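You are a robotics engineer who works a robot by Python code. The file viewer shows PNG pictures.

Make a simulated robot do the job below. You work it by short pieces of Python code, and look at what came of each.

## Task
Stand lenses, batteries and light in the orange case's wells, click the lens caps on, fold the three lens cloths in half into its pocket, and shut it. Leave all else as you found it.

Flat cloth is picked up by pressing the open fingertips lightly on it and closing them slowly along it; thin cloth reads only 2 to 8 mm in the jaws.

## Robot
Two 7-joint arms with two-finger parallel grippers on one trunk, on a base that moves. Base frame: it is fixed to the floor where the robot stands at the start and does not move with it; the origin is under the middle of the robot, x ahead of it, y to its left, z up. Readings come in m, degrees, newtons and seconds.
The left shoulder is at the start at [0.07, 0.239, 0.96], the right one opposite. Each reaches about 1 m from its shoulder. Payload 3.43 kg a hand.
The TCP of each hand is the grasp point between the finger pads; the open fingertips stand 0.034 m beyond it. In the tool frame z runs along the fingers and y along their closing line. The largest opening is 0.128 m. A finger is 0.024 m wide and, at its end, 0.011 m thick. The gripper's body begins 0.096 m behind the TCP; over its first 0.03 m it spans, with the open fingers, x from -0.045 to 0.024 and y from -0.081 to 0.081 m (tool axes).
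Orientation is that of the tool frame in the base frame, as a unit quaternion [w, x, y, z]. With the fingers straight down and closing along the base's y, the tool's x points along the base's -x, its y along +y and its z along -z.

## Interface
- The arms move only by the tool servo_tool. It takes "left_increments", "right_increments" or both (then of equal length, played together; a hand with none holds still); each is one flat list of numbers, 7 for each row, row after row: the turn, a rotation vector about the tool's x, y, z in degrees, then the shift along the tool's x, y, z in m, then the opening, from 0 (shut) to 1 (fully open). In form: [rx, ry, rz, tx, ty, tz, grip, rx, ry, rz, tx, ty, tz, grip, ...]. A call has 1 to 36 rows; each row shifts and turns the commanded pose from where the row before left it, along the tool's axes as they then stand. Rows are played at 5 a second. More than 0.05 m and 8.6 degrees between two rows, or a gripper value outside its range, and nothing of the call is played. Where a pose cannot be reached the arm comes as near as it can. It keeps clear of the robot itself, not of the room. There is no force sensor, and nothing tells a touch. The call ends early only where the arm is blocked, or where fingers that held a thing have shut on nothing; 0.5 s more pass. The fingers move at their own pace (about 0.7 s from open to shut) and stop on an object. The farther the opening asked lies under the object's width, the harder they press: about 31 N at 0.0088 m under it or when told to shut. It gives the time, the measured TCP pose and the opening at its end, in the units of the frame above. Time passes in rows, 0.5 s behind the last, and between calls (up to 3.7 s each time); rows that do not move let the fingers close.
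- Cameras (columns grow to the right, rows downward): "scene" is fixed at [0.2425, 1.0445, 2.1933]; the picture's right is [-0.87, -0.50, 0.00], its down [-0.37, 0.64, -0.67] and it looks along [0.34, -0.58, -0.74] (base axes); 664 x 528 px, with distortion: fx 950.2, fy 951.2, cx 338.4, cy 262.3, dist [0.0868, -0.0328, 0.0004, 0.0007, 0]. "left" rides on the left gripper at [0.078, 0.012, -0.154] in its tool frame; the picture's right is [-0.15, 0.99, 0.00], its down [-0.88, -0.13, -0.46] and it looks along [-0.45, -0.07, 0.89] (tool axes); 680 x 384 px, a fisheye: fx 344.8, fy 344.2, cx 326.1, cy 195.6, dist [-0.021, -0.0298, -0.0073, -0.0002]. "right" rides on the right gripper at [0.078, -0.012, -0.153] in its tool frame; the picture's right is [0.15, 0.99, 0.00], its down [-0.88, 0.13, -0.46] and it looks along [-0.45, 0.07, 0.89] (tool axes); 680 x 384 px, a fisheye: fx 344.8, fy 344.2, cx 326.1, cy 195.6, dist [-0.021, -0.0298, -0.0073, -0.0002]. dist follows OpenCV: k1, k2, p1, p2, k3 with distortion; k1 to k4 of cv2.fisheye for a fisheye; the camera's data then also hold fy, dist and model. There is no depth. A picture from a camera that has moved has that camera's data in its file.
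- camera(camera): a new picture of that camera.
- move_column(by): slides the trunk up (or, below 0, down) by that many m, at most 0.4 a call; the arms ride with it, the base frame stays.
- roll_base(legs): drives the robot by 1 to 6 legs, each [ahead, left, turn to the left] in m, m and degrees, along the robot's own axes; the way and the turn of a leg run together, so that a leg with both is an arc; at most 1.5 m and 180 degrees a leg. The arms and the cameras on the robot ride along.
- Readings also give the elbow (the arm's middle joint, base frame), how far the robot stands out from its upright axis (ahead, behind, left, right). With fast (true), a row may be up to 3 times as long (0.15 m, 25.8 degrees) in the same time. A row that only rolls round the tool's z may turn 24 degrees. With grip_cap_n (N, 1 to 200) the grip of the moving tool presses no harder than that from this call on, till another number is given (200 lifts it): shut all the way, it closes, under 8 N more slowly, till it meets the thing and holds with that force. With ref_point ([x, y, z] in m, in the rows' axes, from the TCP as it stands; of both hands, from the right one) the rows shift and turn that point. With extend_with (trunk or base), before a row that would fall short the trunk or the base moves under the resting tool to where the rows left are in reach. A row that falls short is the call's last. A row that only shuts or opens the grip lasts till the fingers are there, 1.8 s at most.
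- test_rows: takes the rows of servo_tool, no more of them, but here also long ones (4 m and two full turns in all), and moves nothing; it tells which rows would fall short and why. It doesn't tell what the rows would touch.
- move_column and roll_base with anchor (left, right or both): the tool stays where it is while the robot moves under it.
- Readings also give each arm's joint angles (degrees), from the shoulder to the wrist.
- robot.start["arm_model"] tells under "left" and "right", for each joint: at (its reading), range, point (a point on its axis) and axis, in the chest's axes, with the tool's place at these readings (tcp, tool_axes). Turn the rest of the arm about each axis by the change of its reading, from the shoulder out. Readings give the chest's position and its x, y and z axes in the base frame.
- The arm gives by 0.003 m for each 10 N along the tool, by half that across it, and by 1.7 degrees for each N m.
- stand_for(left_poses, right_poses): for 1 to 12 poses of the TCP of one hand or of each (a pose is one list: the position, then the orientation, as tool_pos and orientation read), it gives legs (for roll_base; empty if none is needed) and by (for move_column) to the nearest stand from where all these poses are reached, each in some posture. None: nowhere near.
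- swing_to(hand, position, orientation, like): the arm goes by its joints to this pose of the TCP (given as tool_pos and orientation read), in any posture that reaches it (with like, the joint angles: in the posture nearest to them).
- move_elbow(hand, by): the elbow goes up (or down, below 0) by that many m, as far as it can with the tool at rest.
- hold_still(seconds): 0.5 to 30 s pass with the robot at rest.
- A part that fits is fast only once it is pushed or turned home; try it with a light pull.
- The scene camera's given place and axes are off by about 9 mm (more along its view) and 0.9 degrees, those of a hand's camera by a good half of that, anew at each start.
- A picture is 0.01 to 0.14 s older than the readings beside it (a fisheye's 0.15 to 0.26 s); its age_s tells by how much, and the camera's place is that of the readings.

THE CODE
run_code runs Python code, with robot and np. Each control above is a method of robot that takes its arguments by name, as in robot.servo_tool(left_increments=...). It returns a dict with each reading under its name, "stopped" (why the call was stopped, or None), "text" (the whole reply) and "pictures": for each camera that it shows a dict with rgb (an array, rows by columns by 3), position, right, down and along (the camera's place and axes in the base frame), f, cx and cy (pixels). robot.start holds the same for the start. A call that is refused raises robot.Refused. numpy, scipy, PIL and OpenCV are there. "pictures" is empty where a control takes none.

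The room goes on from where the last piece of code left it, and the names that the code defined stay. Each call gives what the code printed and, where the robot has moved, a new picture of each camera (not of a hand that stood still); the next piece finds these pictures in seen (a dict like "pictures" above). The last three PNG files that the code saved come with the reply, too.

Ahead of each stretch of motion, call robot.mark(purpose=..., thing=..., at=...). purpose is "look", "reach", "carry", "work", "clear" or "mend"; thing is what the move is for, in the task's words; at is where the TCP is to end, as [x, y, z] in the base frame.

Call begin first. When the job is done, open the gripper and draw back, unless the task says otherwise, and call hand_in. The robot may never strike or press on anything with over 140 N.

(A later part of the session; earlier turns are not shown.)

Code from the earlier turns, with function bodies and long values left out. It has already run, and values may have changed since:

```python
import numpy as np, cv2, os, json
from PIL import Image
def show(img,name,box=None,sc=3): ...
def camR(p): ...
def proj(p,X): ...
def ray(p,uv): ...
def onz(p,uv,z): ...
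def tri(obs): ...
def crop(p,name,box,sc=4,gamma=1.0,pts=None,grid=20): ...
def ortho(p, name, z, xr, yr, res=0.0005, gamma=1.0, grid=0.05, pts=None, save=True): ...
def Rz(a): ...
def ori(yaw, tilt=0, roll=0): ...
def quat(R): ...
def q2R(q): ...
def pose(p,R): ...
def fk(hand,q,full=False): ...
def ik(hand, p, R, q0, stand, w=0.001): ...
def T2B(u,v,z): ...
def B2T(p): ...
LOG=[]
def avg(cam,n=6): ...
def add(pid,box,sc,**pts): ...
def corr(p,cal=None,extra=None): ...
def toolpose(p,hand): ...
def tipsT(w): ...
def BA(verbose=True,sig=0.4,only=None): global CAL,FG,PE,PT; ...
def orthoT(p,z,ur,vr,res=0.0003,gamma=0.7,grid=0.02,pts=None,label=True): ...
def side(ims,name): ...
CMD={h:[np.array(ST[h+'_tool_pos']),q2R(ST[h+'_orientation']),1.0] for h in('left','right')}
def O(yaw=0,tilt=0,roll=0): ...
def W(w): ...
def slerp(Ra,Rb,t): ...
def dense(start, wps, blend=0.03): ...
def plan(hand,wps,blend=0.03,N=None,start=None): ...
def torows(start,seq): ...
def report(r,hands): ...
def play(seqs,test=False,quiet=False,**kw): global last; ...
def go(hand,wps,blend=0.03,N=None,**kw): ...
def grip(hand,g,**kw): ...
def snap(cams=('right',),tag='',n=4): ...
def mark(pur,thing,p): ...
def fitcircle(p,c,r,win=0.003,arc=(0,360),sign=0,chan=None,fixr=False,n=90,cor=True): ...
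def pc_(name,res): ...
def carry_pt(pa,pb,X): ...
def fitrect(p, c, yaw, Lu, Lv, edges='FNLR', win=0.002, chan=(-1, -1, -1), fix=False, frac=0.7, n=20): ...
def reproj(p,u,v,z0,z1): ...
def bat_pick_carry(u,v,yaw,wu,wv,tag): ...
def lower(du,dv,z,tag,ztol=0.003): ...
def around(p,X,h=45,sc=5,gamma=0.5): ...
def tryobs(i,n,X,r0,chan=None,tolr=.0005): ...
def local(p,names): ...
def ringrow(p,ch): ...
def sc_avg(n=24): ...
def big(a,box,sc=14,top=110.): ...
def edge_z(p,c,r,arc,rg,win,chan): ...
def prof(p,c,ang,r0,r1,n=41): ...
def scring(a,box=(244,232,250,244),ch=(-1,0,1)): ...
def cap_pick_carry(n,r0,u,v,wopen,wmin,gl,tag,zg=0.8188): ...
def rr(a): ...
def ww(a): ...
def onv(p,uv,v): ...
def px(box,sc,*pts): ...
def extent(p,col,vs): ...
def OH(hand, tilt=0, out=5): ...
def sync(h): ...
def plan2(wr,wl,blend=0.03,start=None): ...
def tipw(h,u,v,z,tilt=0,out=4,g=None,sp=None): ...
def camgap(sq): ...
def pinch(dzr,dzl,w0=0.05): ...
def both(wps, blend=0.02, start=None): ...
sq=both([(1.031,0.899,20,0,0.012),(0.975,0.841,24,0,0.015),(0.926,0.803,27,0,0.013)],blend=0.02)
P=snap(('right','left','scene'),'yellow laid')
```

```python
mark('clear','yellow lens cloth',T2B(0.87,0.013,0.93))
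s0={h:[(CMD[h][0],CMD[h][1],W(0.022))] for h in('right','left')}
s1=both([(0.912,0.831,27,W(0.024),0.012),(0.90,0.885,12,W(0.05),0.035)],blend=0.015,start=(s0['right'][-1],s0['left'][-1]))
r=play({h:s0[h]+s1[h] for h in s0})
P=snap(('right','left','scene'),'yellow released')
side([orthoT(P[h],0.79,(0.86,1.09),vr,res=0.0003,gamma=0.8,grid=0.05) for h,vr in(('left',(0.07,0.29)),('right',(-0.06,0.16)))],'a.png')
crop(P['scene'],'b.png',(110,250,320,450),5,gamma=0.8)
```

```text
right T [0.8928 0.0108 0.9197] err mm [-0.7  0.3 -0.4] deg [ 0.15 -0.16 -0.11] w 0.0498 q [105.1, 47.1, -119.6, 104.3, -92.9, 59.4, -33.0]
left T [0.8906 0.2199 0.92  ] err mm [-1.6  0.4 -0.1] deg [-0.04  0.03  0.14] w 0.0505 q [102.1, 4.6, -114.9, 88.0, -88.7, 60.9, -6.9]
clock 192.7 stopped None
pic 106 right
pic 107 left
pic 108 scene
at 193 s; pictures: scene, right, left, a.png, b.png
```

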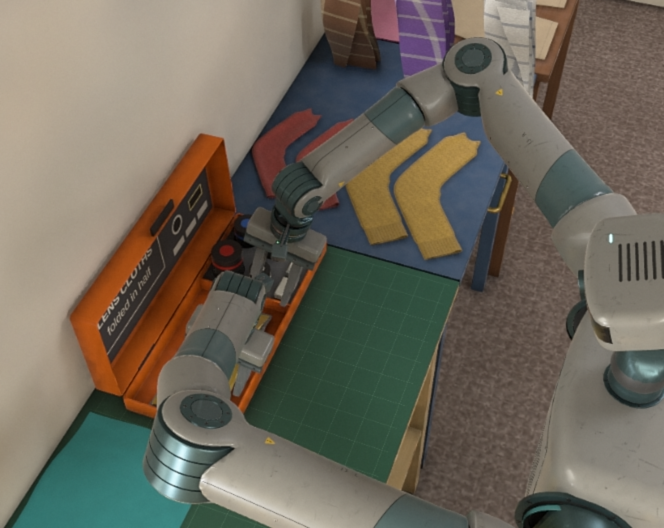

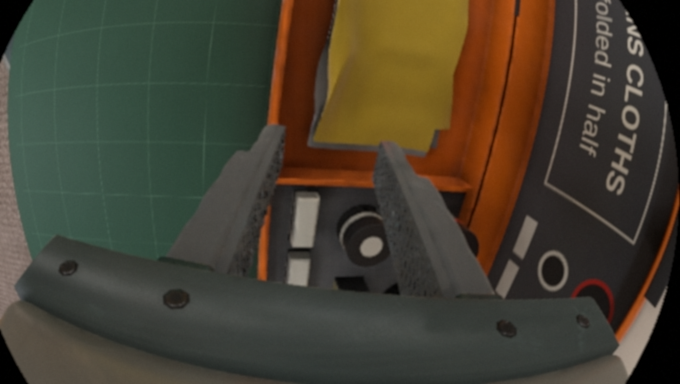

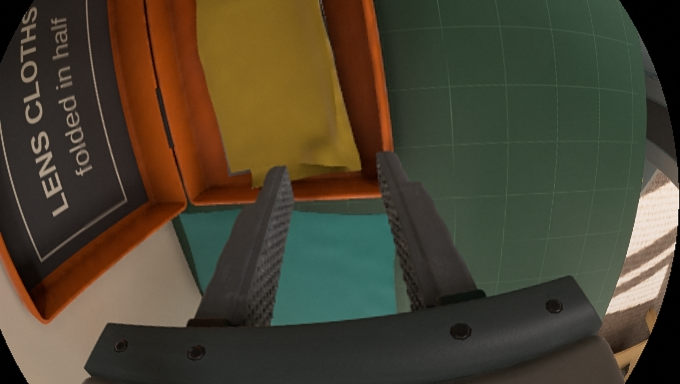

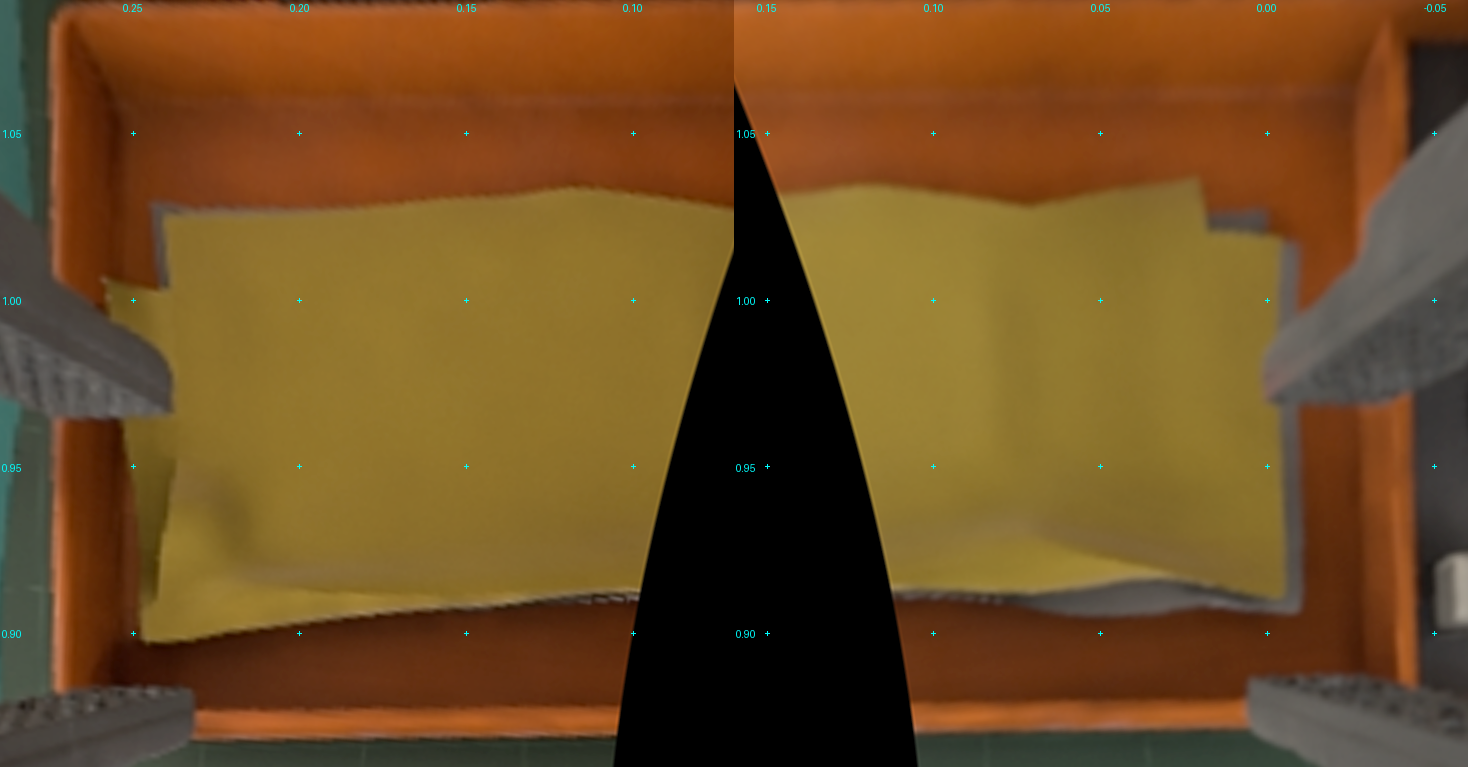

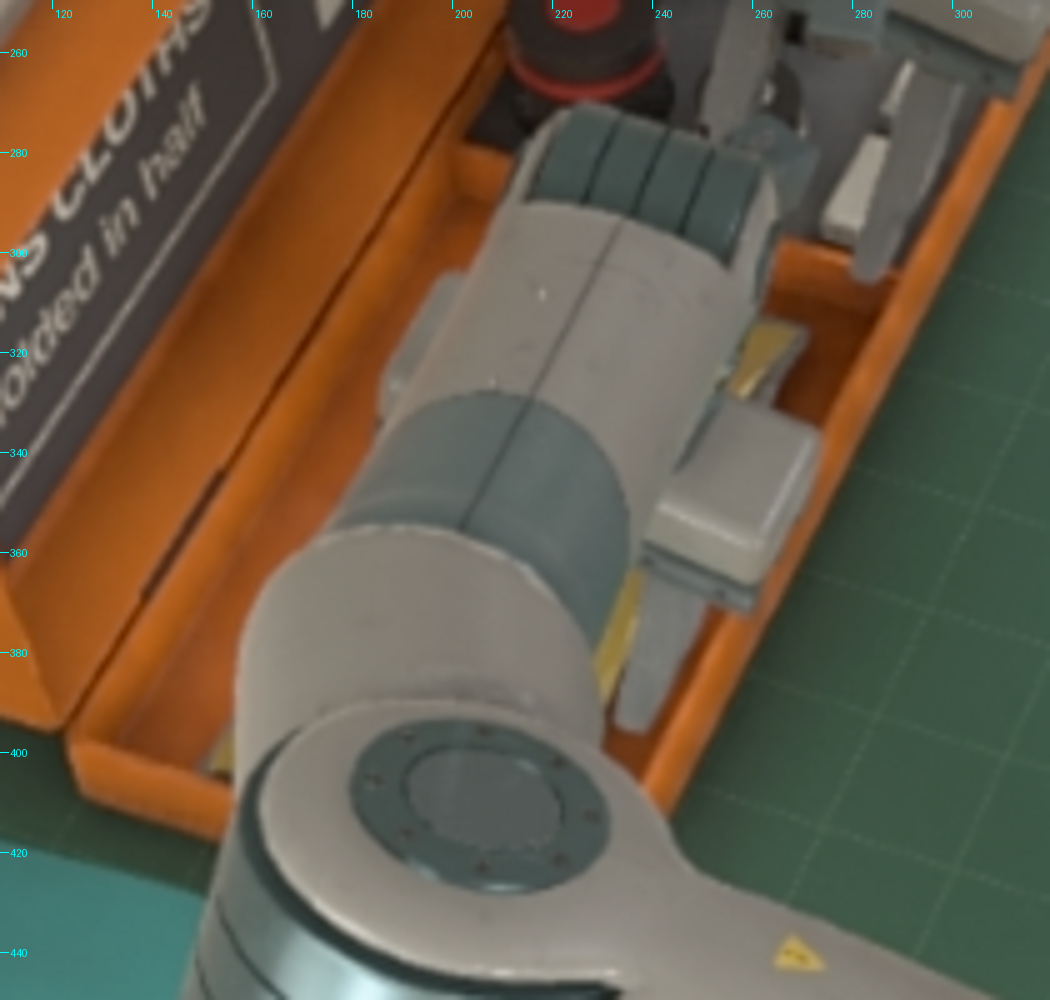

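```python
mark('reach','teal lens cloth',T2B(1.0015,0.309,0.816))
sq=plan2([tipw('right',0.97,0.29,0.87),tipw('right',1.0015,0.311,0.805,sp=0.025)],[tipw('left',0.973,0.494,0.87),tipw('left',1.005,0.515,0.805,sp=0.025)],blend=0.04)
print(camgap(sq)); play(sq,test=True); r=play(sq)
P=snap(('right','left','scene'),'hover teal')
side([orthoT(P[h],0.78,(0.85,1.16),(0.24,0.58),res=0.0005,gamma=0.8,grid=0.05) for h in('left','right')],'a.png')
crop(P['scene'],'b.png',(110,250,320,450),5,gamma=0.8)
```

```text
0.032392678900661
every row is in reach
right T [1.0019 0.3094 0.8414] err mm [0.4 0.9 0.5] deg [-0.03 -0.25  0.07] w 0.0498 q [87.9, 0.2, -111.1, 47.1, -74.2, 70.0, -45.6]
left T [1.0048 0.5182 0.8413] err mm [-0.2  0.7  0.4] deg [ 0.08 -0.17 -0.07] w 0.0505 q [90.7, 24.9, -113.9, 61.6, -74.5, 67.3, -57.0]
clock 196.4 stopped None
pic 109 right
pic 110 left
pic 111 scene
at 196 s; pictures: scene, right, left, a.png, b.png
```

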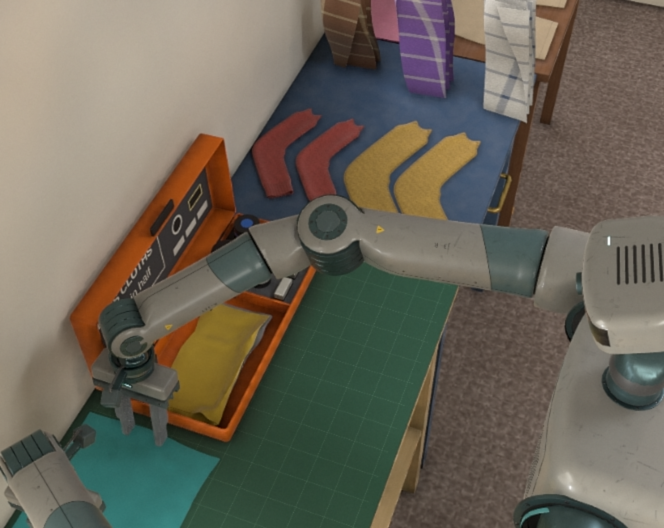

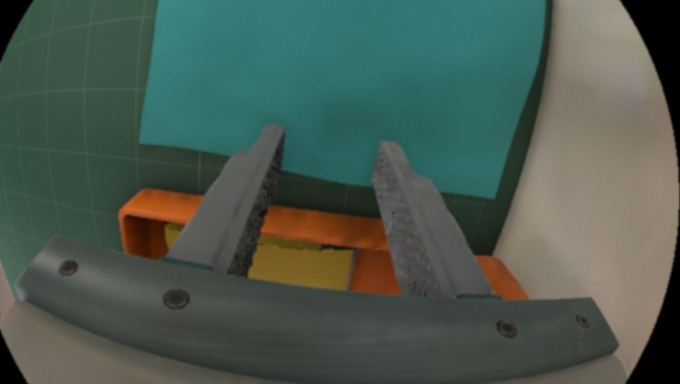

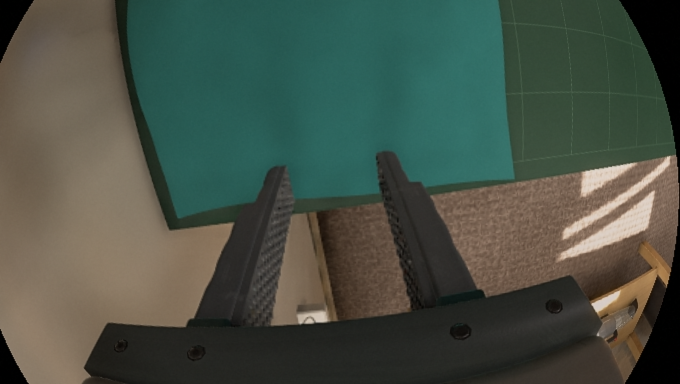

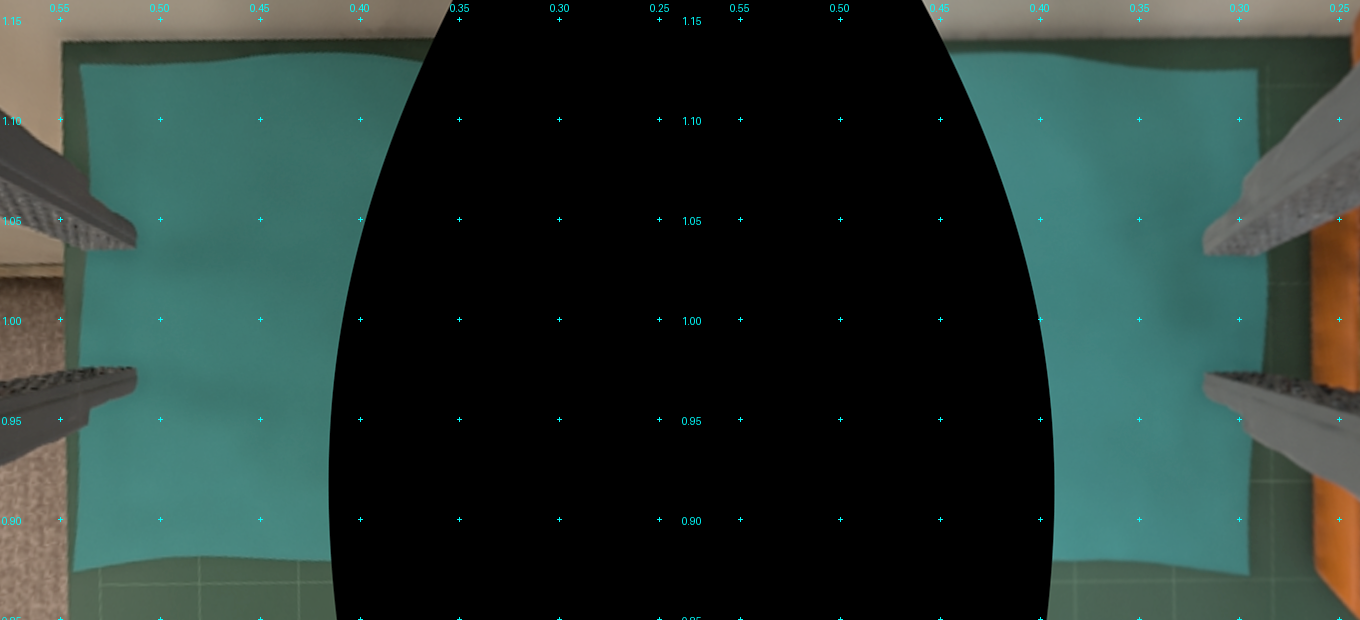

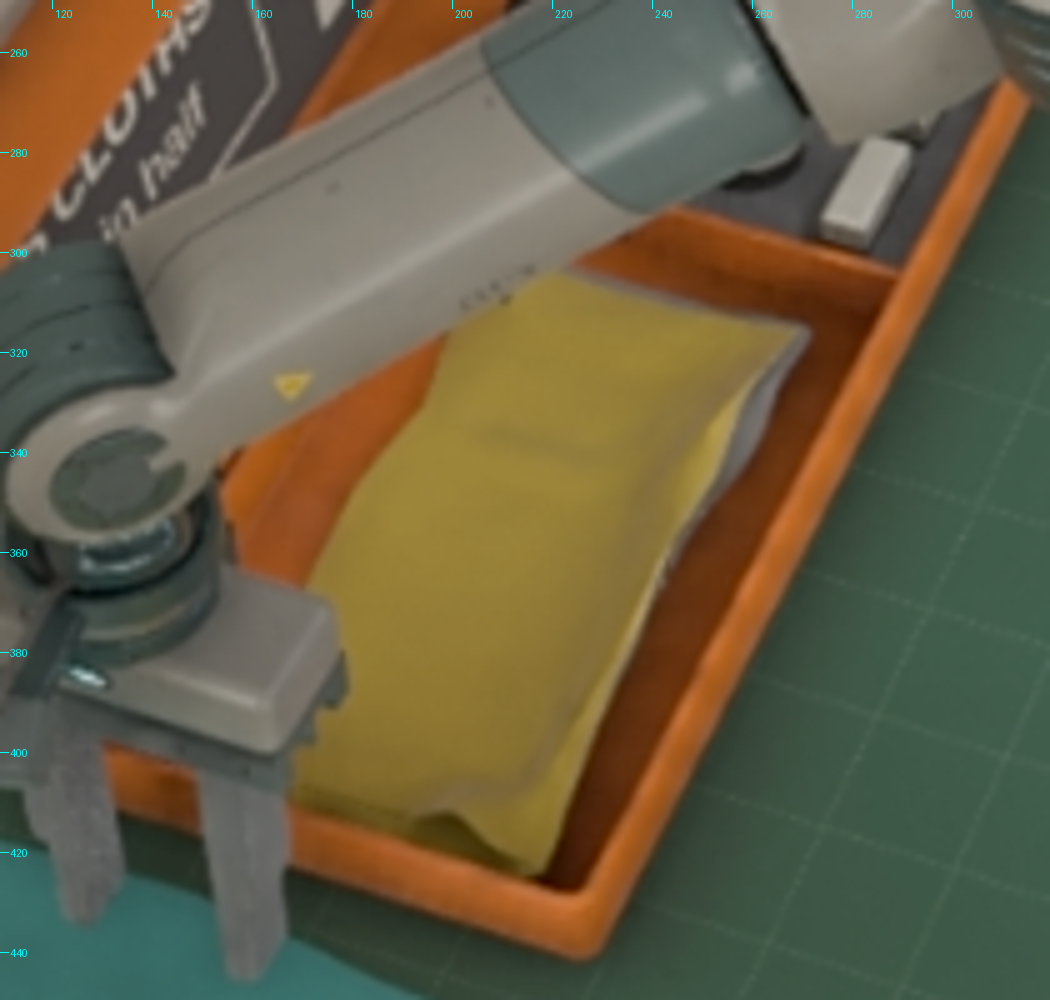

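```python
sq=plan2([tipw('right',1.0005,0.3105,0.788,sp=0.012),tipw('right',1.0005,0.3105,0.778,sp=0.005)],[tipw('left',1.004,0.5145,0.788,sp=0.012),tipw('left',1.004,0.5145,0.7775,sp=0.005)])
r=play(sq)
er=r['right_tool_pos'][2]-CMD['right'][0][2]-0.0003; el=r['left_tool_pos'][2]-CMD['left'][0][2]-0.0003
print(er,el)
assert 0.0003<er<0.005 and 0.0003<el<0.005
mark('work','teal lens cloth',CMD['right'][0])
r=pinch(er-0.003,el-0.003)
P=snap(('right','left','scene'),'pinch teal')
side([orthoT(P[h],0.78,(0.85,1.16),(0.24,0.58),res=0.0005,gamma=0.8,grid=0.05) for h in('left','right')],'a.png')
```

```text
right T [1.0005 0.3086 0.8169] err mm [-0.   0.6  3. ] deg [-0.11 -0.16  0.08] w 0.0498 q [85.5, -0.7, -111.5, 44.7, -74.9, 68.8, -46.7]
left T [1.0039 0.5175 0.8164] err mm [-0.1  0.5  3. ] deg [ 0.08 -0.17 -0.07] w 0.0505 q [88.3, 24.2, -113.9, 59.9, -75.2, 65.7, -57.6]
clock 198.1 stopped None
0.002687694190646262 0.002687694190646373
right T [1.0017 0.3091 0.8168] err mm [1.2 1.1 3.2] deg [-0.11 -0.17  0.4 ] w 0.0027 q [85.4, -0.9, -111.4, 44.3, -74.9, 68.9, -47.2]
left T [1.0046 0.5164 0.8165] err mm [ 0.6 -0.6  3.4] deg [-0.24 -0.14 -0.  ] w 0.0035 q [88.2, 24.1, -113.6, 59.5, -74.9, 65.8, -57.9]
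clock 206.0 stopped None
pic 112 right
pic 113 left
pic 114 scene
at 206 s; pictures: scene, right, left, a.png
```

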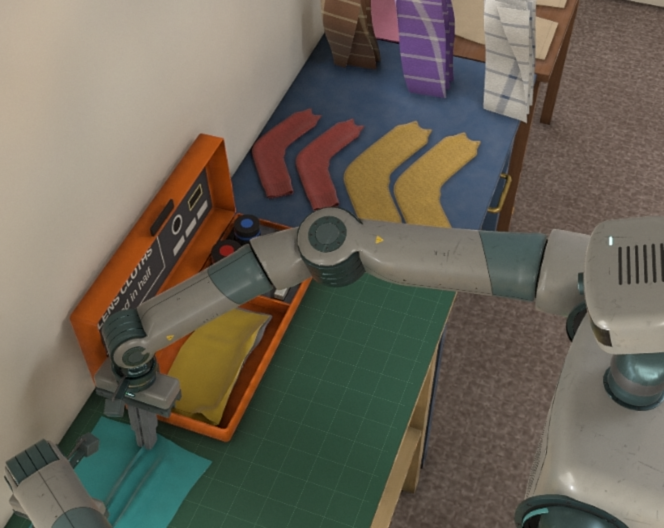

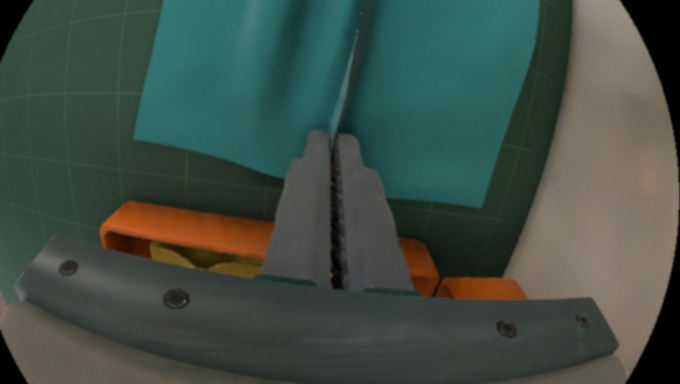

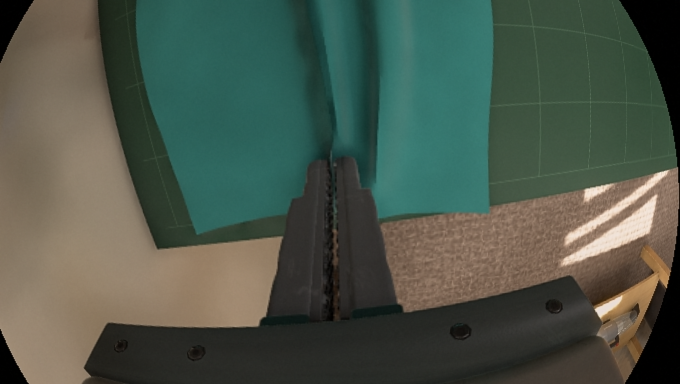

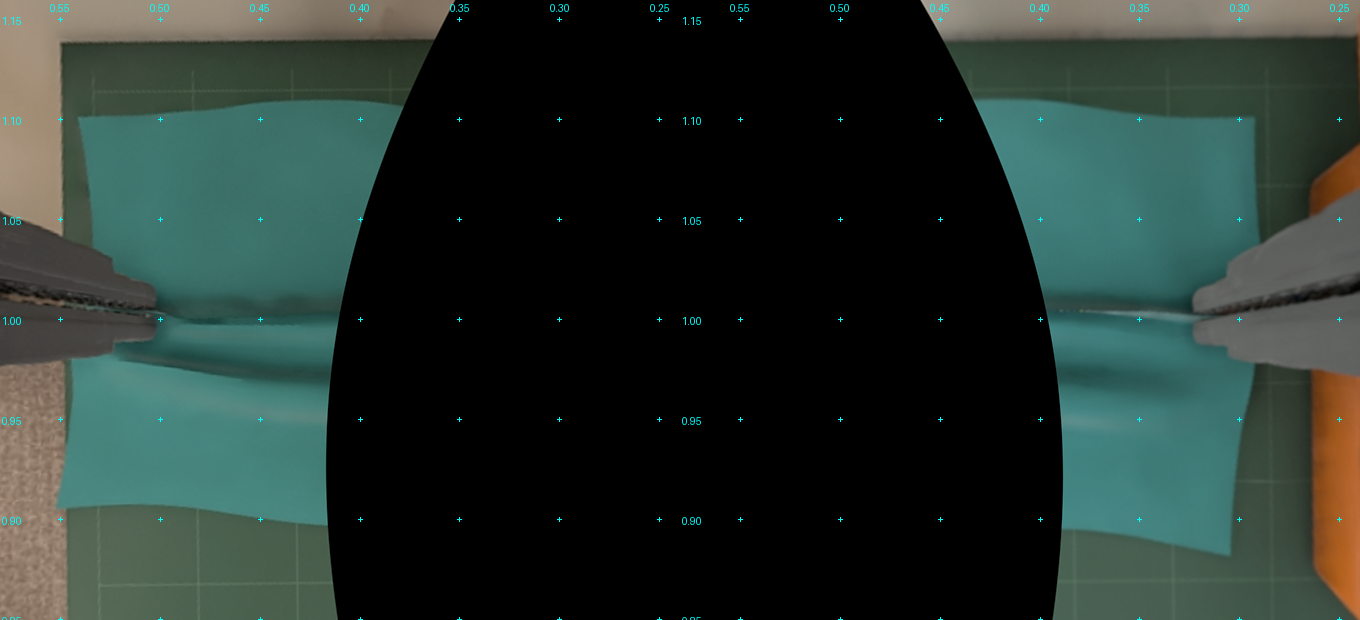

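```python
VR,VL=0.008,0.212
mark('carry','teal lens cloth',T2B(0.91,0.006,0.84))
sq=plan2([tipw('right',1.0005,0.3105,0.80,g=0,sp=0.01),tipw('right',1.0,0.3105,0.955,sp=0.025)],[tipw('left',1.004,0.5145,0.80,g=0,sp=0.01),tipw('left',1.001,0.5145,0.955,sp=0.025)])
s2=both([(1.038,0.955,20,0,0.035),(1.038,0.925,20,0,0.012)],blend=0.025,start=(sq['right'][-1],sq['left'][-1]))
sq={h:sq[h]+s2[h] for h in sq}; print(len(sq['right']),camgap(sq)); play(sq,test=True)
r=play(sq)
P=snap(('right','left','scene'),'teal over pocket')
crop(P['scene'],'a.png',(100,180,340,440),4,gamma=0.8)
```

```text
23 0.0324161677573722
every row is in reach
right T [1.0264 0.0036 0.9575] err mm [-0.4 -1.9 -1.2] deg [ 0.29  0.02 -0.09] w 0.0027 q [101.9, 39.0, -113.7, 81.2, -89.1, 57.6, -47.3]
left T [1.0252 0.2121 0.9589] err mm [-0.2 -2.4  0.2] deg [ 0.11  0.12 -0.04] w 0.0035 q [100.6, -1.7, -114.5, 61.7, -85.1, 60.6, -26.3]
clock 211.1 stopped None
pic 115 right
pic 116 left
pic 117 scene
at 211 s; pictures: scene, right, left, a.png
```

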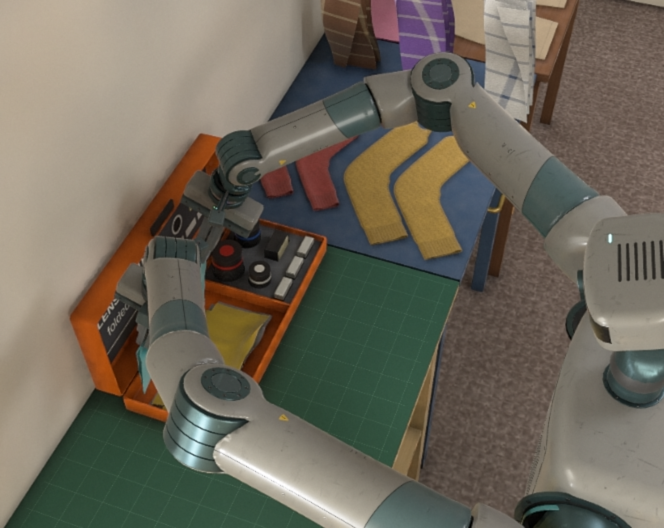

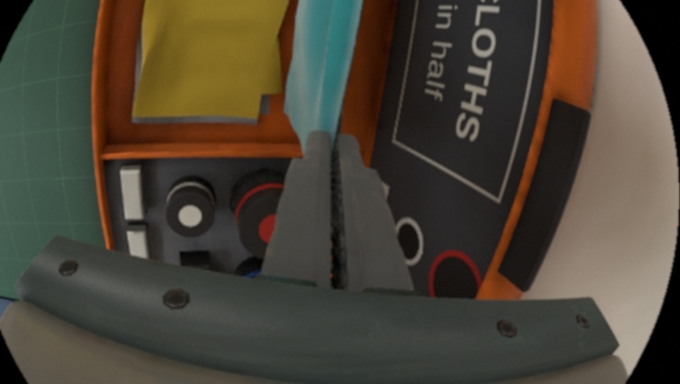

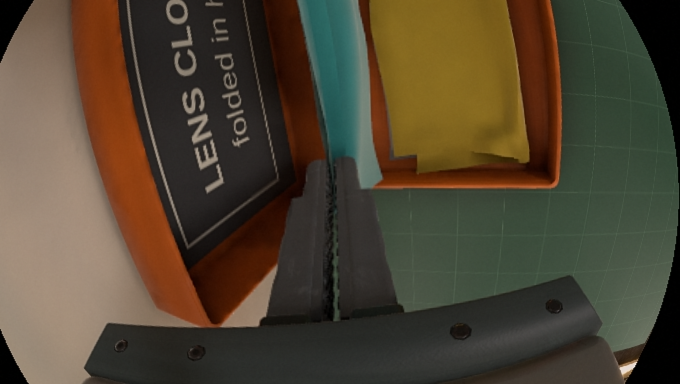

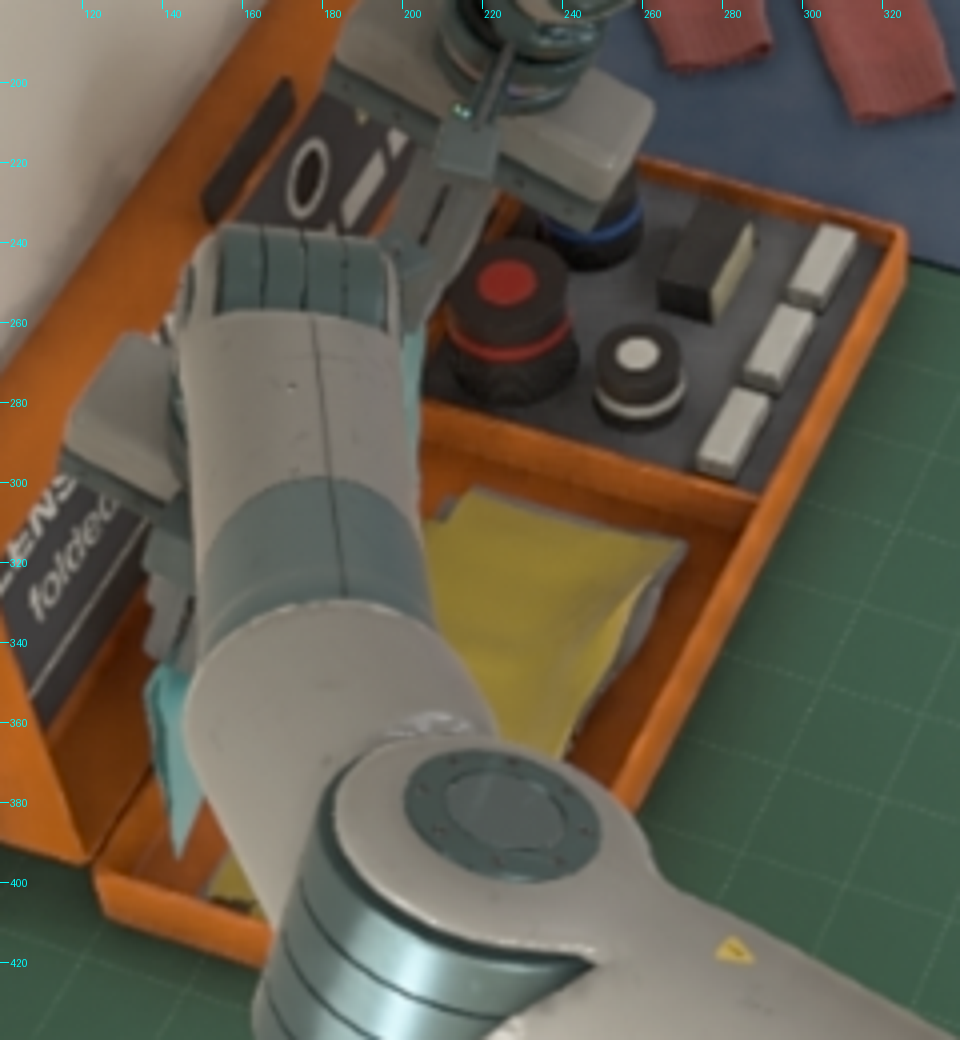

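```python
VR,VL=0.010,0.214
sq=both([(1.035,0.902,20,0,0.012),(0.981,0.846,24,0,0.015),(0.932,0.809,27,0,0.013)],blend=0.02)
r=play(sq)
P=snap(('right','left','scene'),'teal laid')
side([orthoT(P[h],0.793,(0.86,1.09),vr,res=0.0003,gamma=0.8,grid=0.05) for h,vr in(('left',(0.07,0.29)),('right',(-0.06,0.16)))],'a.png')
crop(P['scene'],'b.png',(110,250,320,450),5,gamma=0.8)
```

```text
right T [0.9167 0.0057 0.84  ] err mm [ 0.  -1.8 -1. ] deg [0.2  0.05 0.19] w 0.0027 q [94.1, 48.7, -120.0, 106.7, -123.5, 48.4, -16.3]
left T [0.9148 0.2155 0.8409] err mm [-0.6 -1.  -0.1] deg [ 0.15  0.04 -0.41] w 0.0035 q [98.3, 0.0, -125.9, 90.3, -114.3, 52.2, 13.8]
clock 215.1 stopped None
pic 118 right
pic 119 left
pic 120 scene
at 215 s; pictures: scene, right, left, a.png, b.png
```

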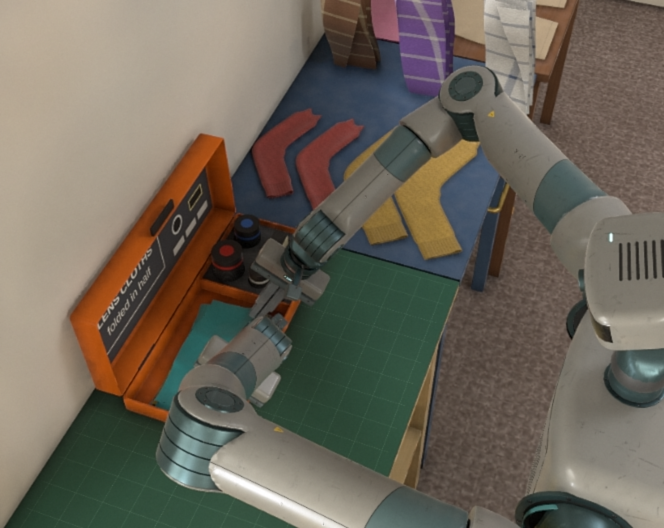

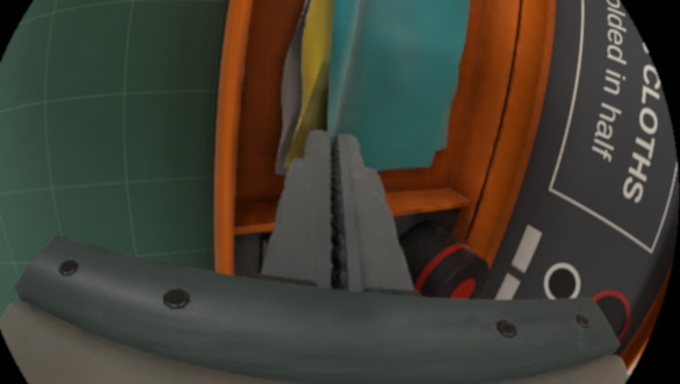

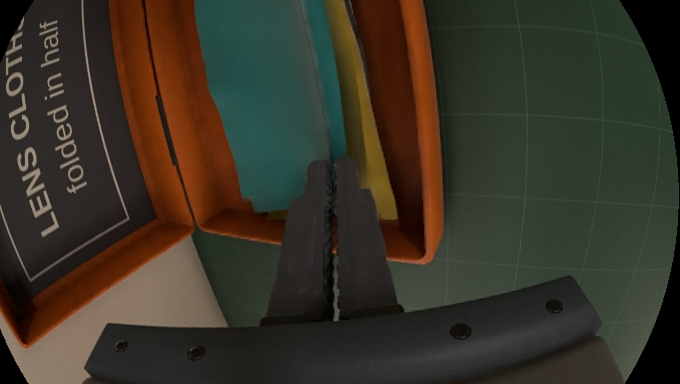

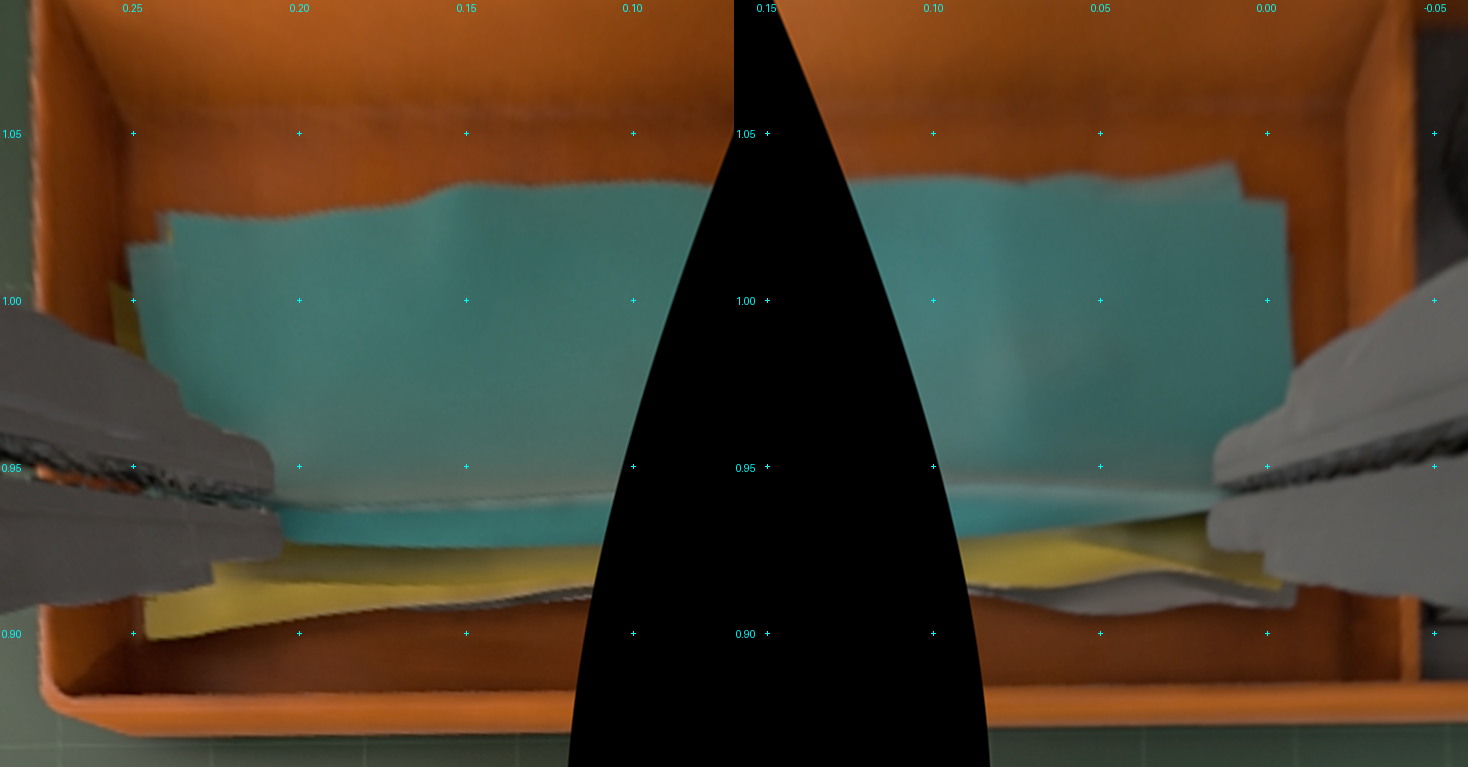

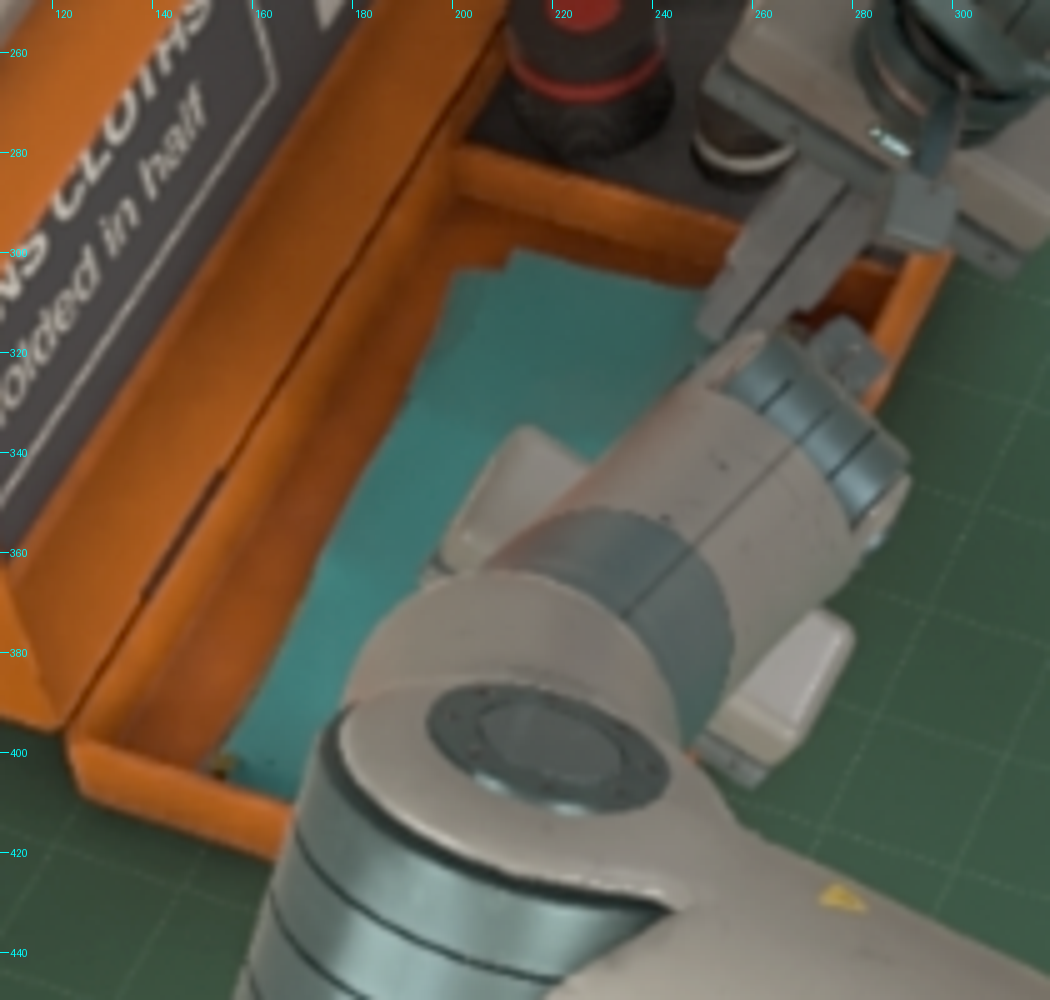

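```python
mark('clear','teal lens cloth',T2B(0.89,0.01,0.93))
s0={h:[(CMD[h][0],CMD[h][1],W(0.022))] for h in('right','left')}
s1=both([(0.917,0.838,27,W(0.024),0.012),(0.90,0.895,20,W(0.04),0.035)],blend=0.015,start=(s0['right'][-1],s0['left'][-1]))
r=play({h:s0[h]+s1[h] for h in s0})
P=snap(('right','left','scene'),'teal released')
side([orthoT(P[h],0.795,(0.86,1.09),vr,res=0.0003,gamma=0.8,grid=0.05) for h,vr in(('left',(0.07,0.29)),('right',(-0.06,0.16)))],'a.png')
side([Image.fromarray(((LOG[i]['rgb'][60:320,440:640]/255.)**.6*255).astype(np.uint8)).resize((600,780),Image.BICUBIC) for i in(82,115)],'b.png')
crop(LOG[2],'c.png',(135,185,190,245),14,gamma=0.6,grid=10)
```

```text
right T [0.8886 0.0071 0.9276] err mm [-0.2 -0.3 -1.1] deg [ 0.06 -0.3   0.11] w 0.04 q [105.2, 50.7, -119.1, 111.4, -104.9, 57.2, -25.2]
left T [0.8869 0.2175 0.9281] err mm [-0.6  1.  -0.6] deg [-0.11 -0.12 -0.32] w 0.0395 q [106.5, 3.4, -119.7, 94.9, -97.6, 56.3, 4.4]
clock 218.4 stopped None
pic 121 right
pic 122 left
pic 123 scene
at 218 s; pictures: scene, right, left, a.png, b.png, c.png
```

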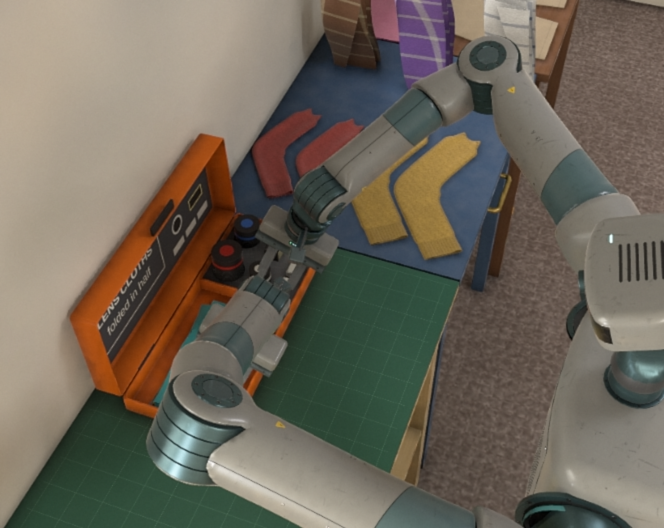

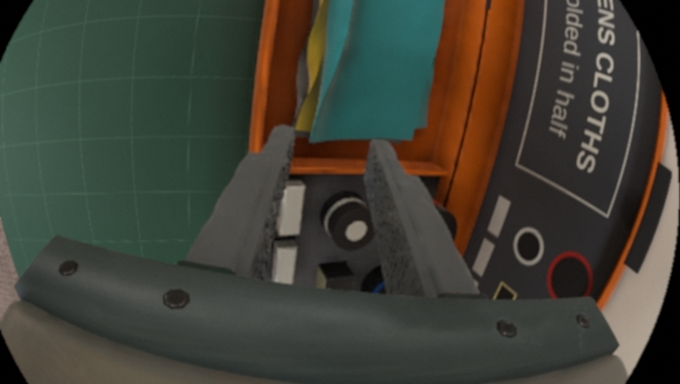

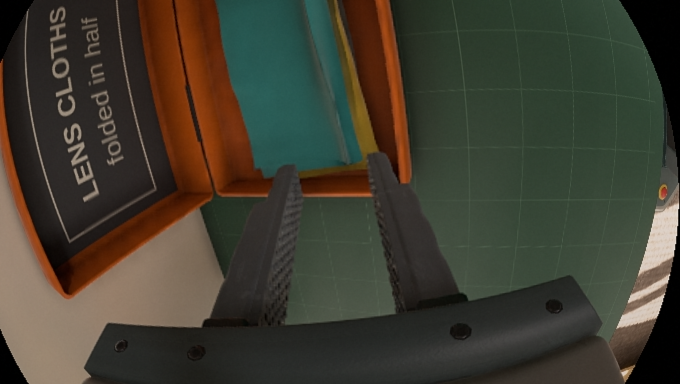

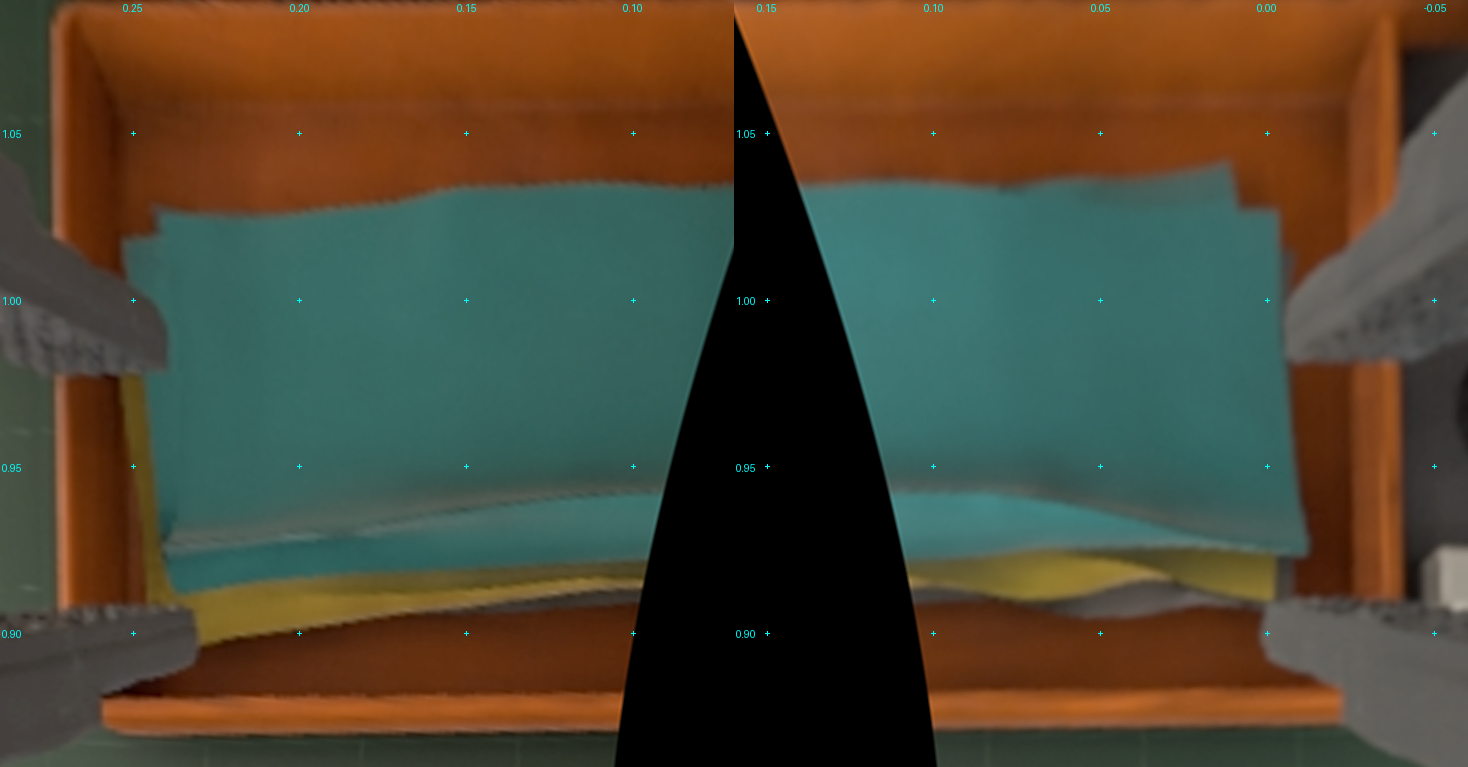

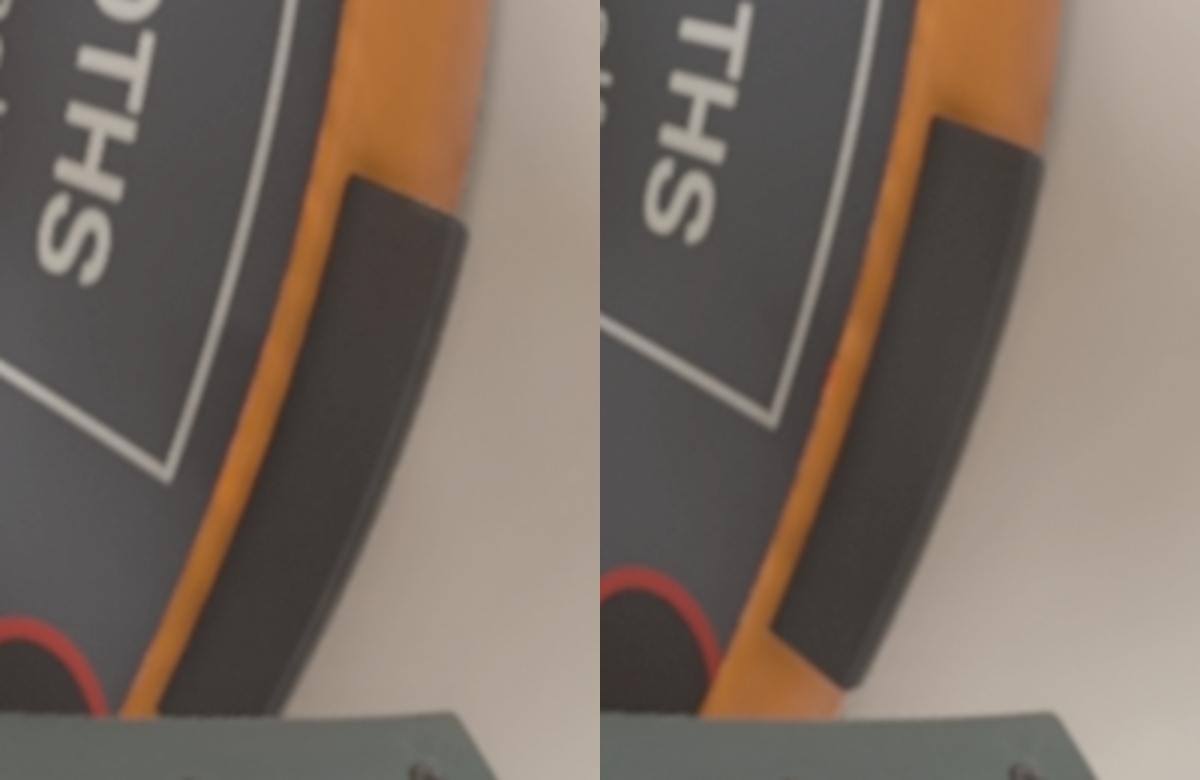

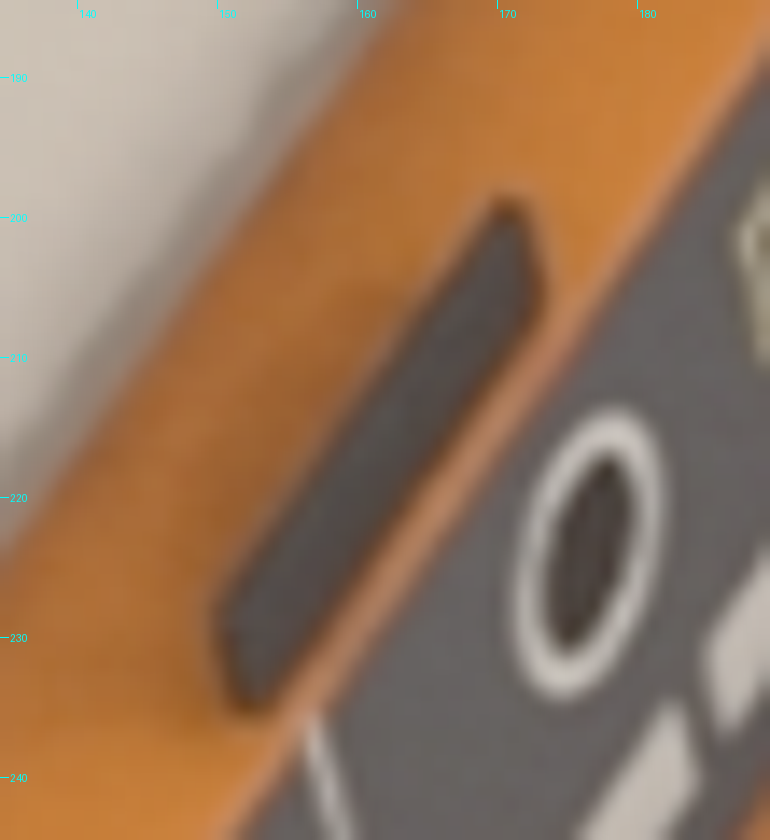

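```python
def q3(x,y,k): return (440+(x-600*k)/3-.5,60+y/3-.5)
def s14(x,y): return (135+x/14-.5,185+y/14-.5)
def T3(*o):
    X,e=tri([(corr(LOG[i]),np.array(uv)) for i,uv in o]); print(B2T(X).round(4),[x.tolist() for x in e]); return B2T(X)
tbL=T3((82,q3(351,173,0)),(115,q3(934,116,1)),(2,s14(268,716)))
ttL=T3((82,q3(457,222,0)),(115,q3(1033,153,1)),(2,s14(238,617)))
tbR=T3((115,q3(770,628,1)),(2,s14(547,305)))
ttR=T3((115,q3(846,686,1)),(2,s14(524,201)))
T3((82,q3(468,230,0)),(115,q3(1044,158,1)),(2,s14(211,610)))
crop(LOG[63],'a.png',(500,170,660,270),7,gamma=0.7,grid=10)
crop(LOG[122],'b.png',(130,60,260,230),6,gamma=0.7,grid=10)
crop(LOG[2],'c.png',(110,330,180,410),11,gamma=0.7,grid=10)
```

```text
[1.0861 0.0634 1.0156] [[-0.7, 0.3], [1.4, 0.7], [0.1, 0.3]]
[1.0879 0.0631 1.0314] [[-0.3, 0.3], [1.6, 1.8], [0.1, 0.5]]
[ 1.0885 -0.0142  1.0139] [[0.0, 0.7], [-0.1, 0.2]]
[ 1.0901 -0.0147  1.0303] [[-0.1, 2.2], [-0.3, 0.5]]
[1.0916 0.063  1.0315] [[-0.5, -0.7], [1.5, 2.2], [0.1, 0.4]]
at 218 s; pictures: a.png, b.png, c.png
```

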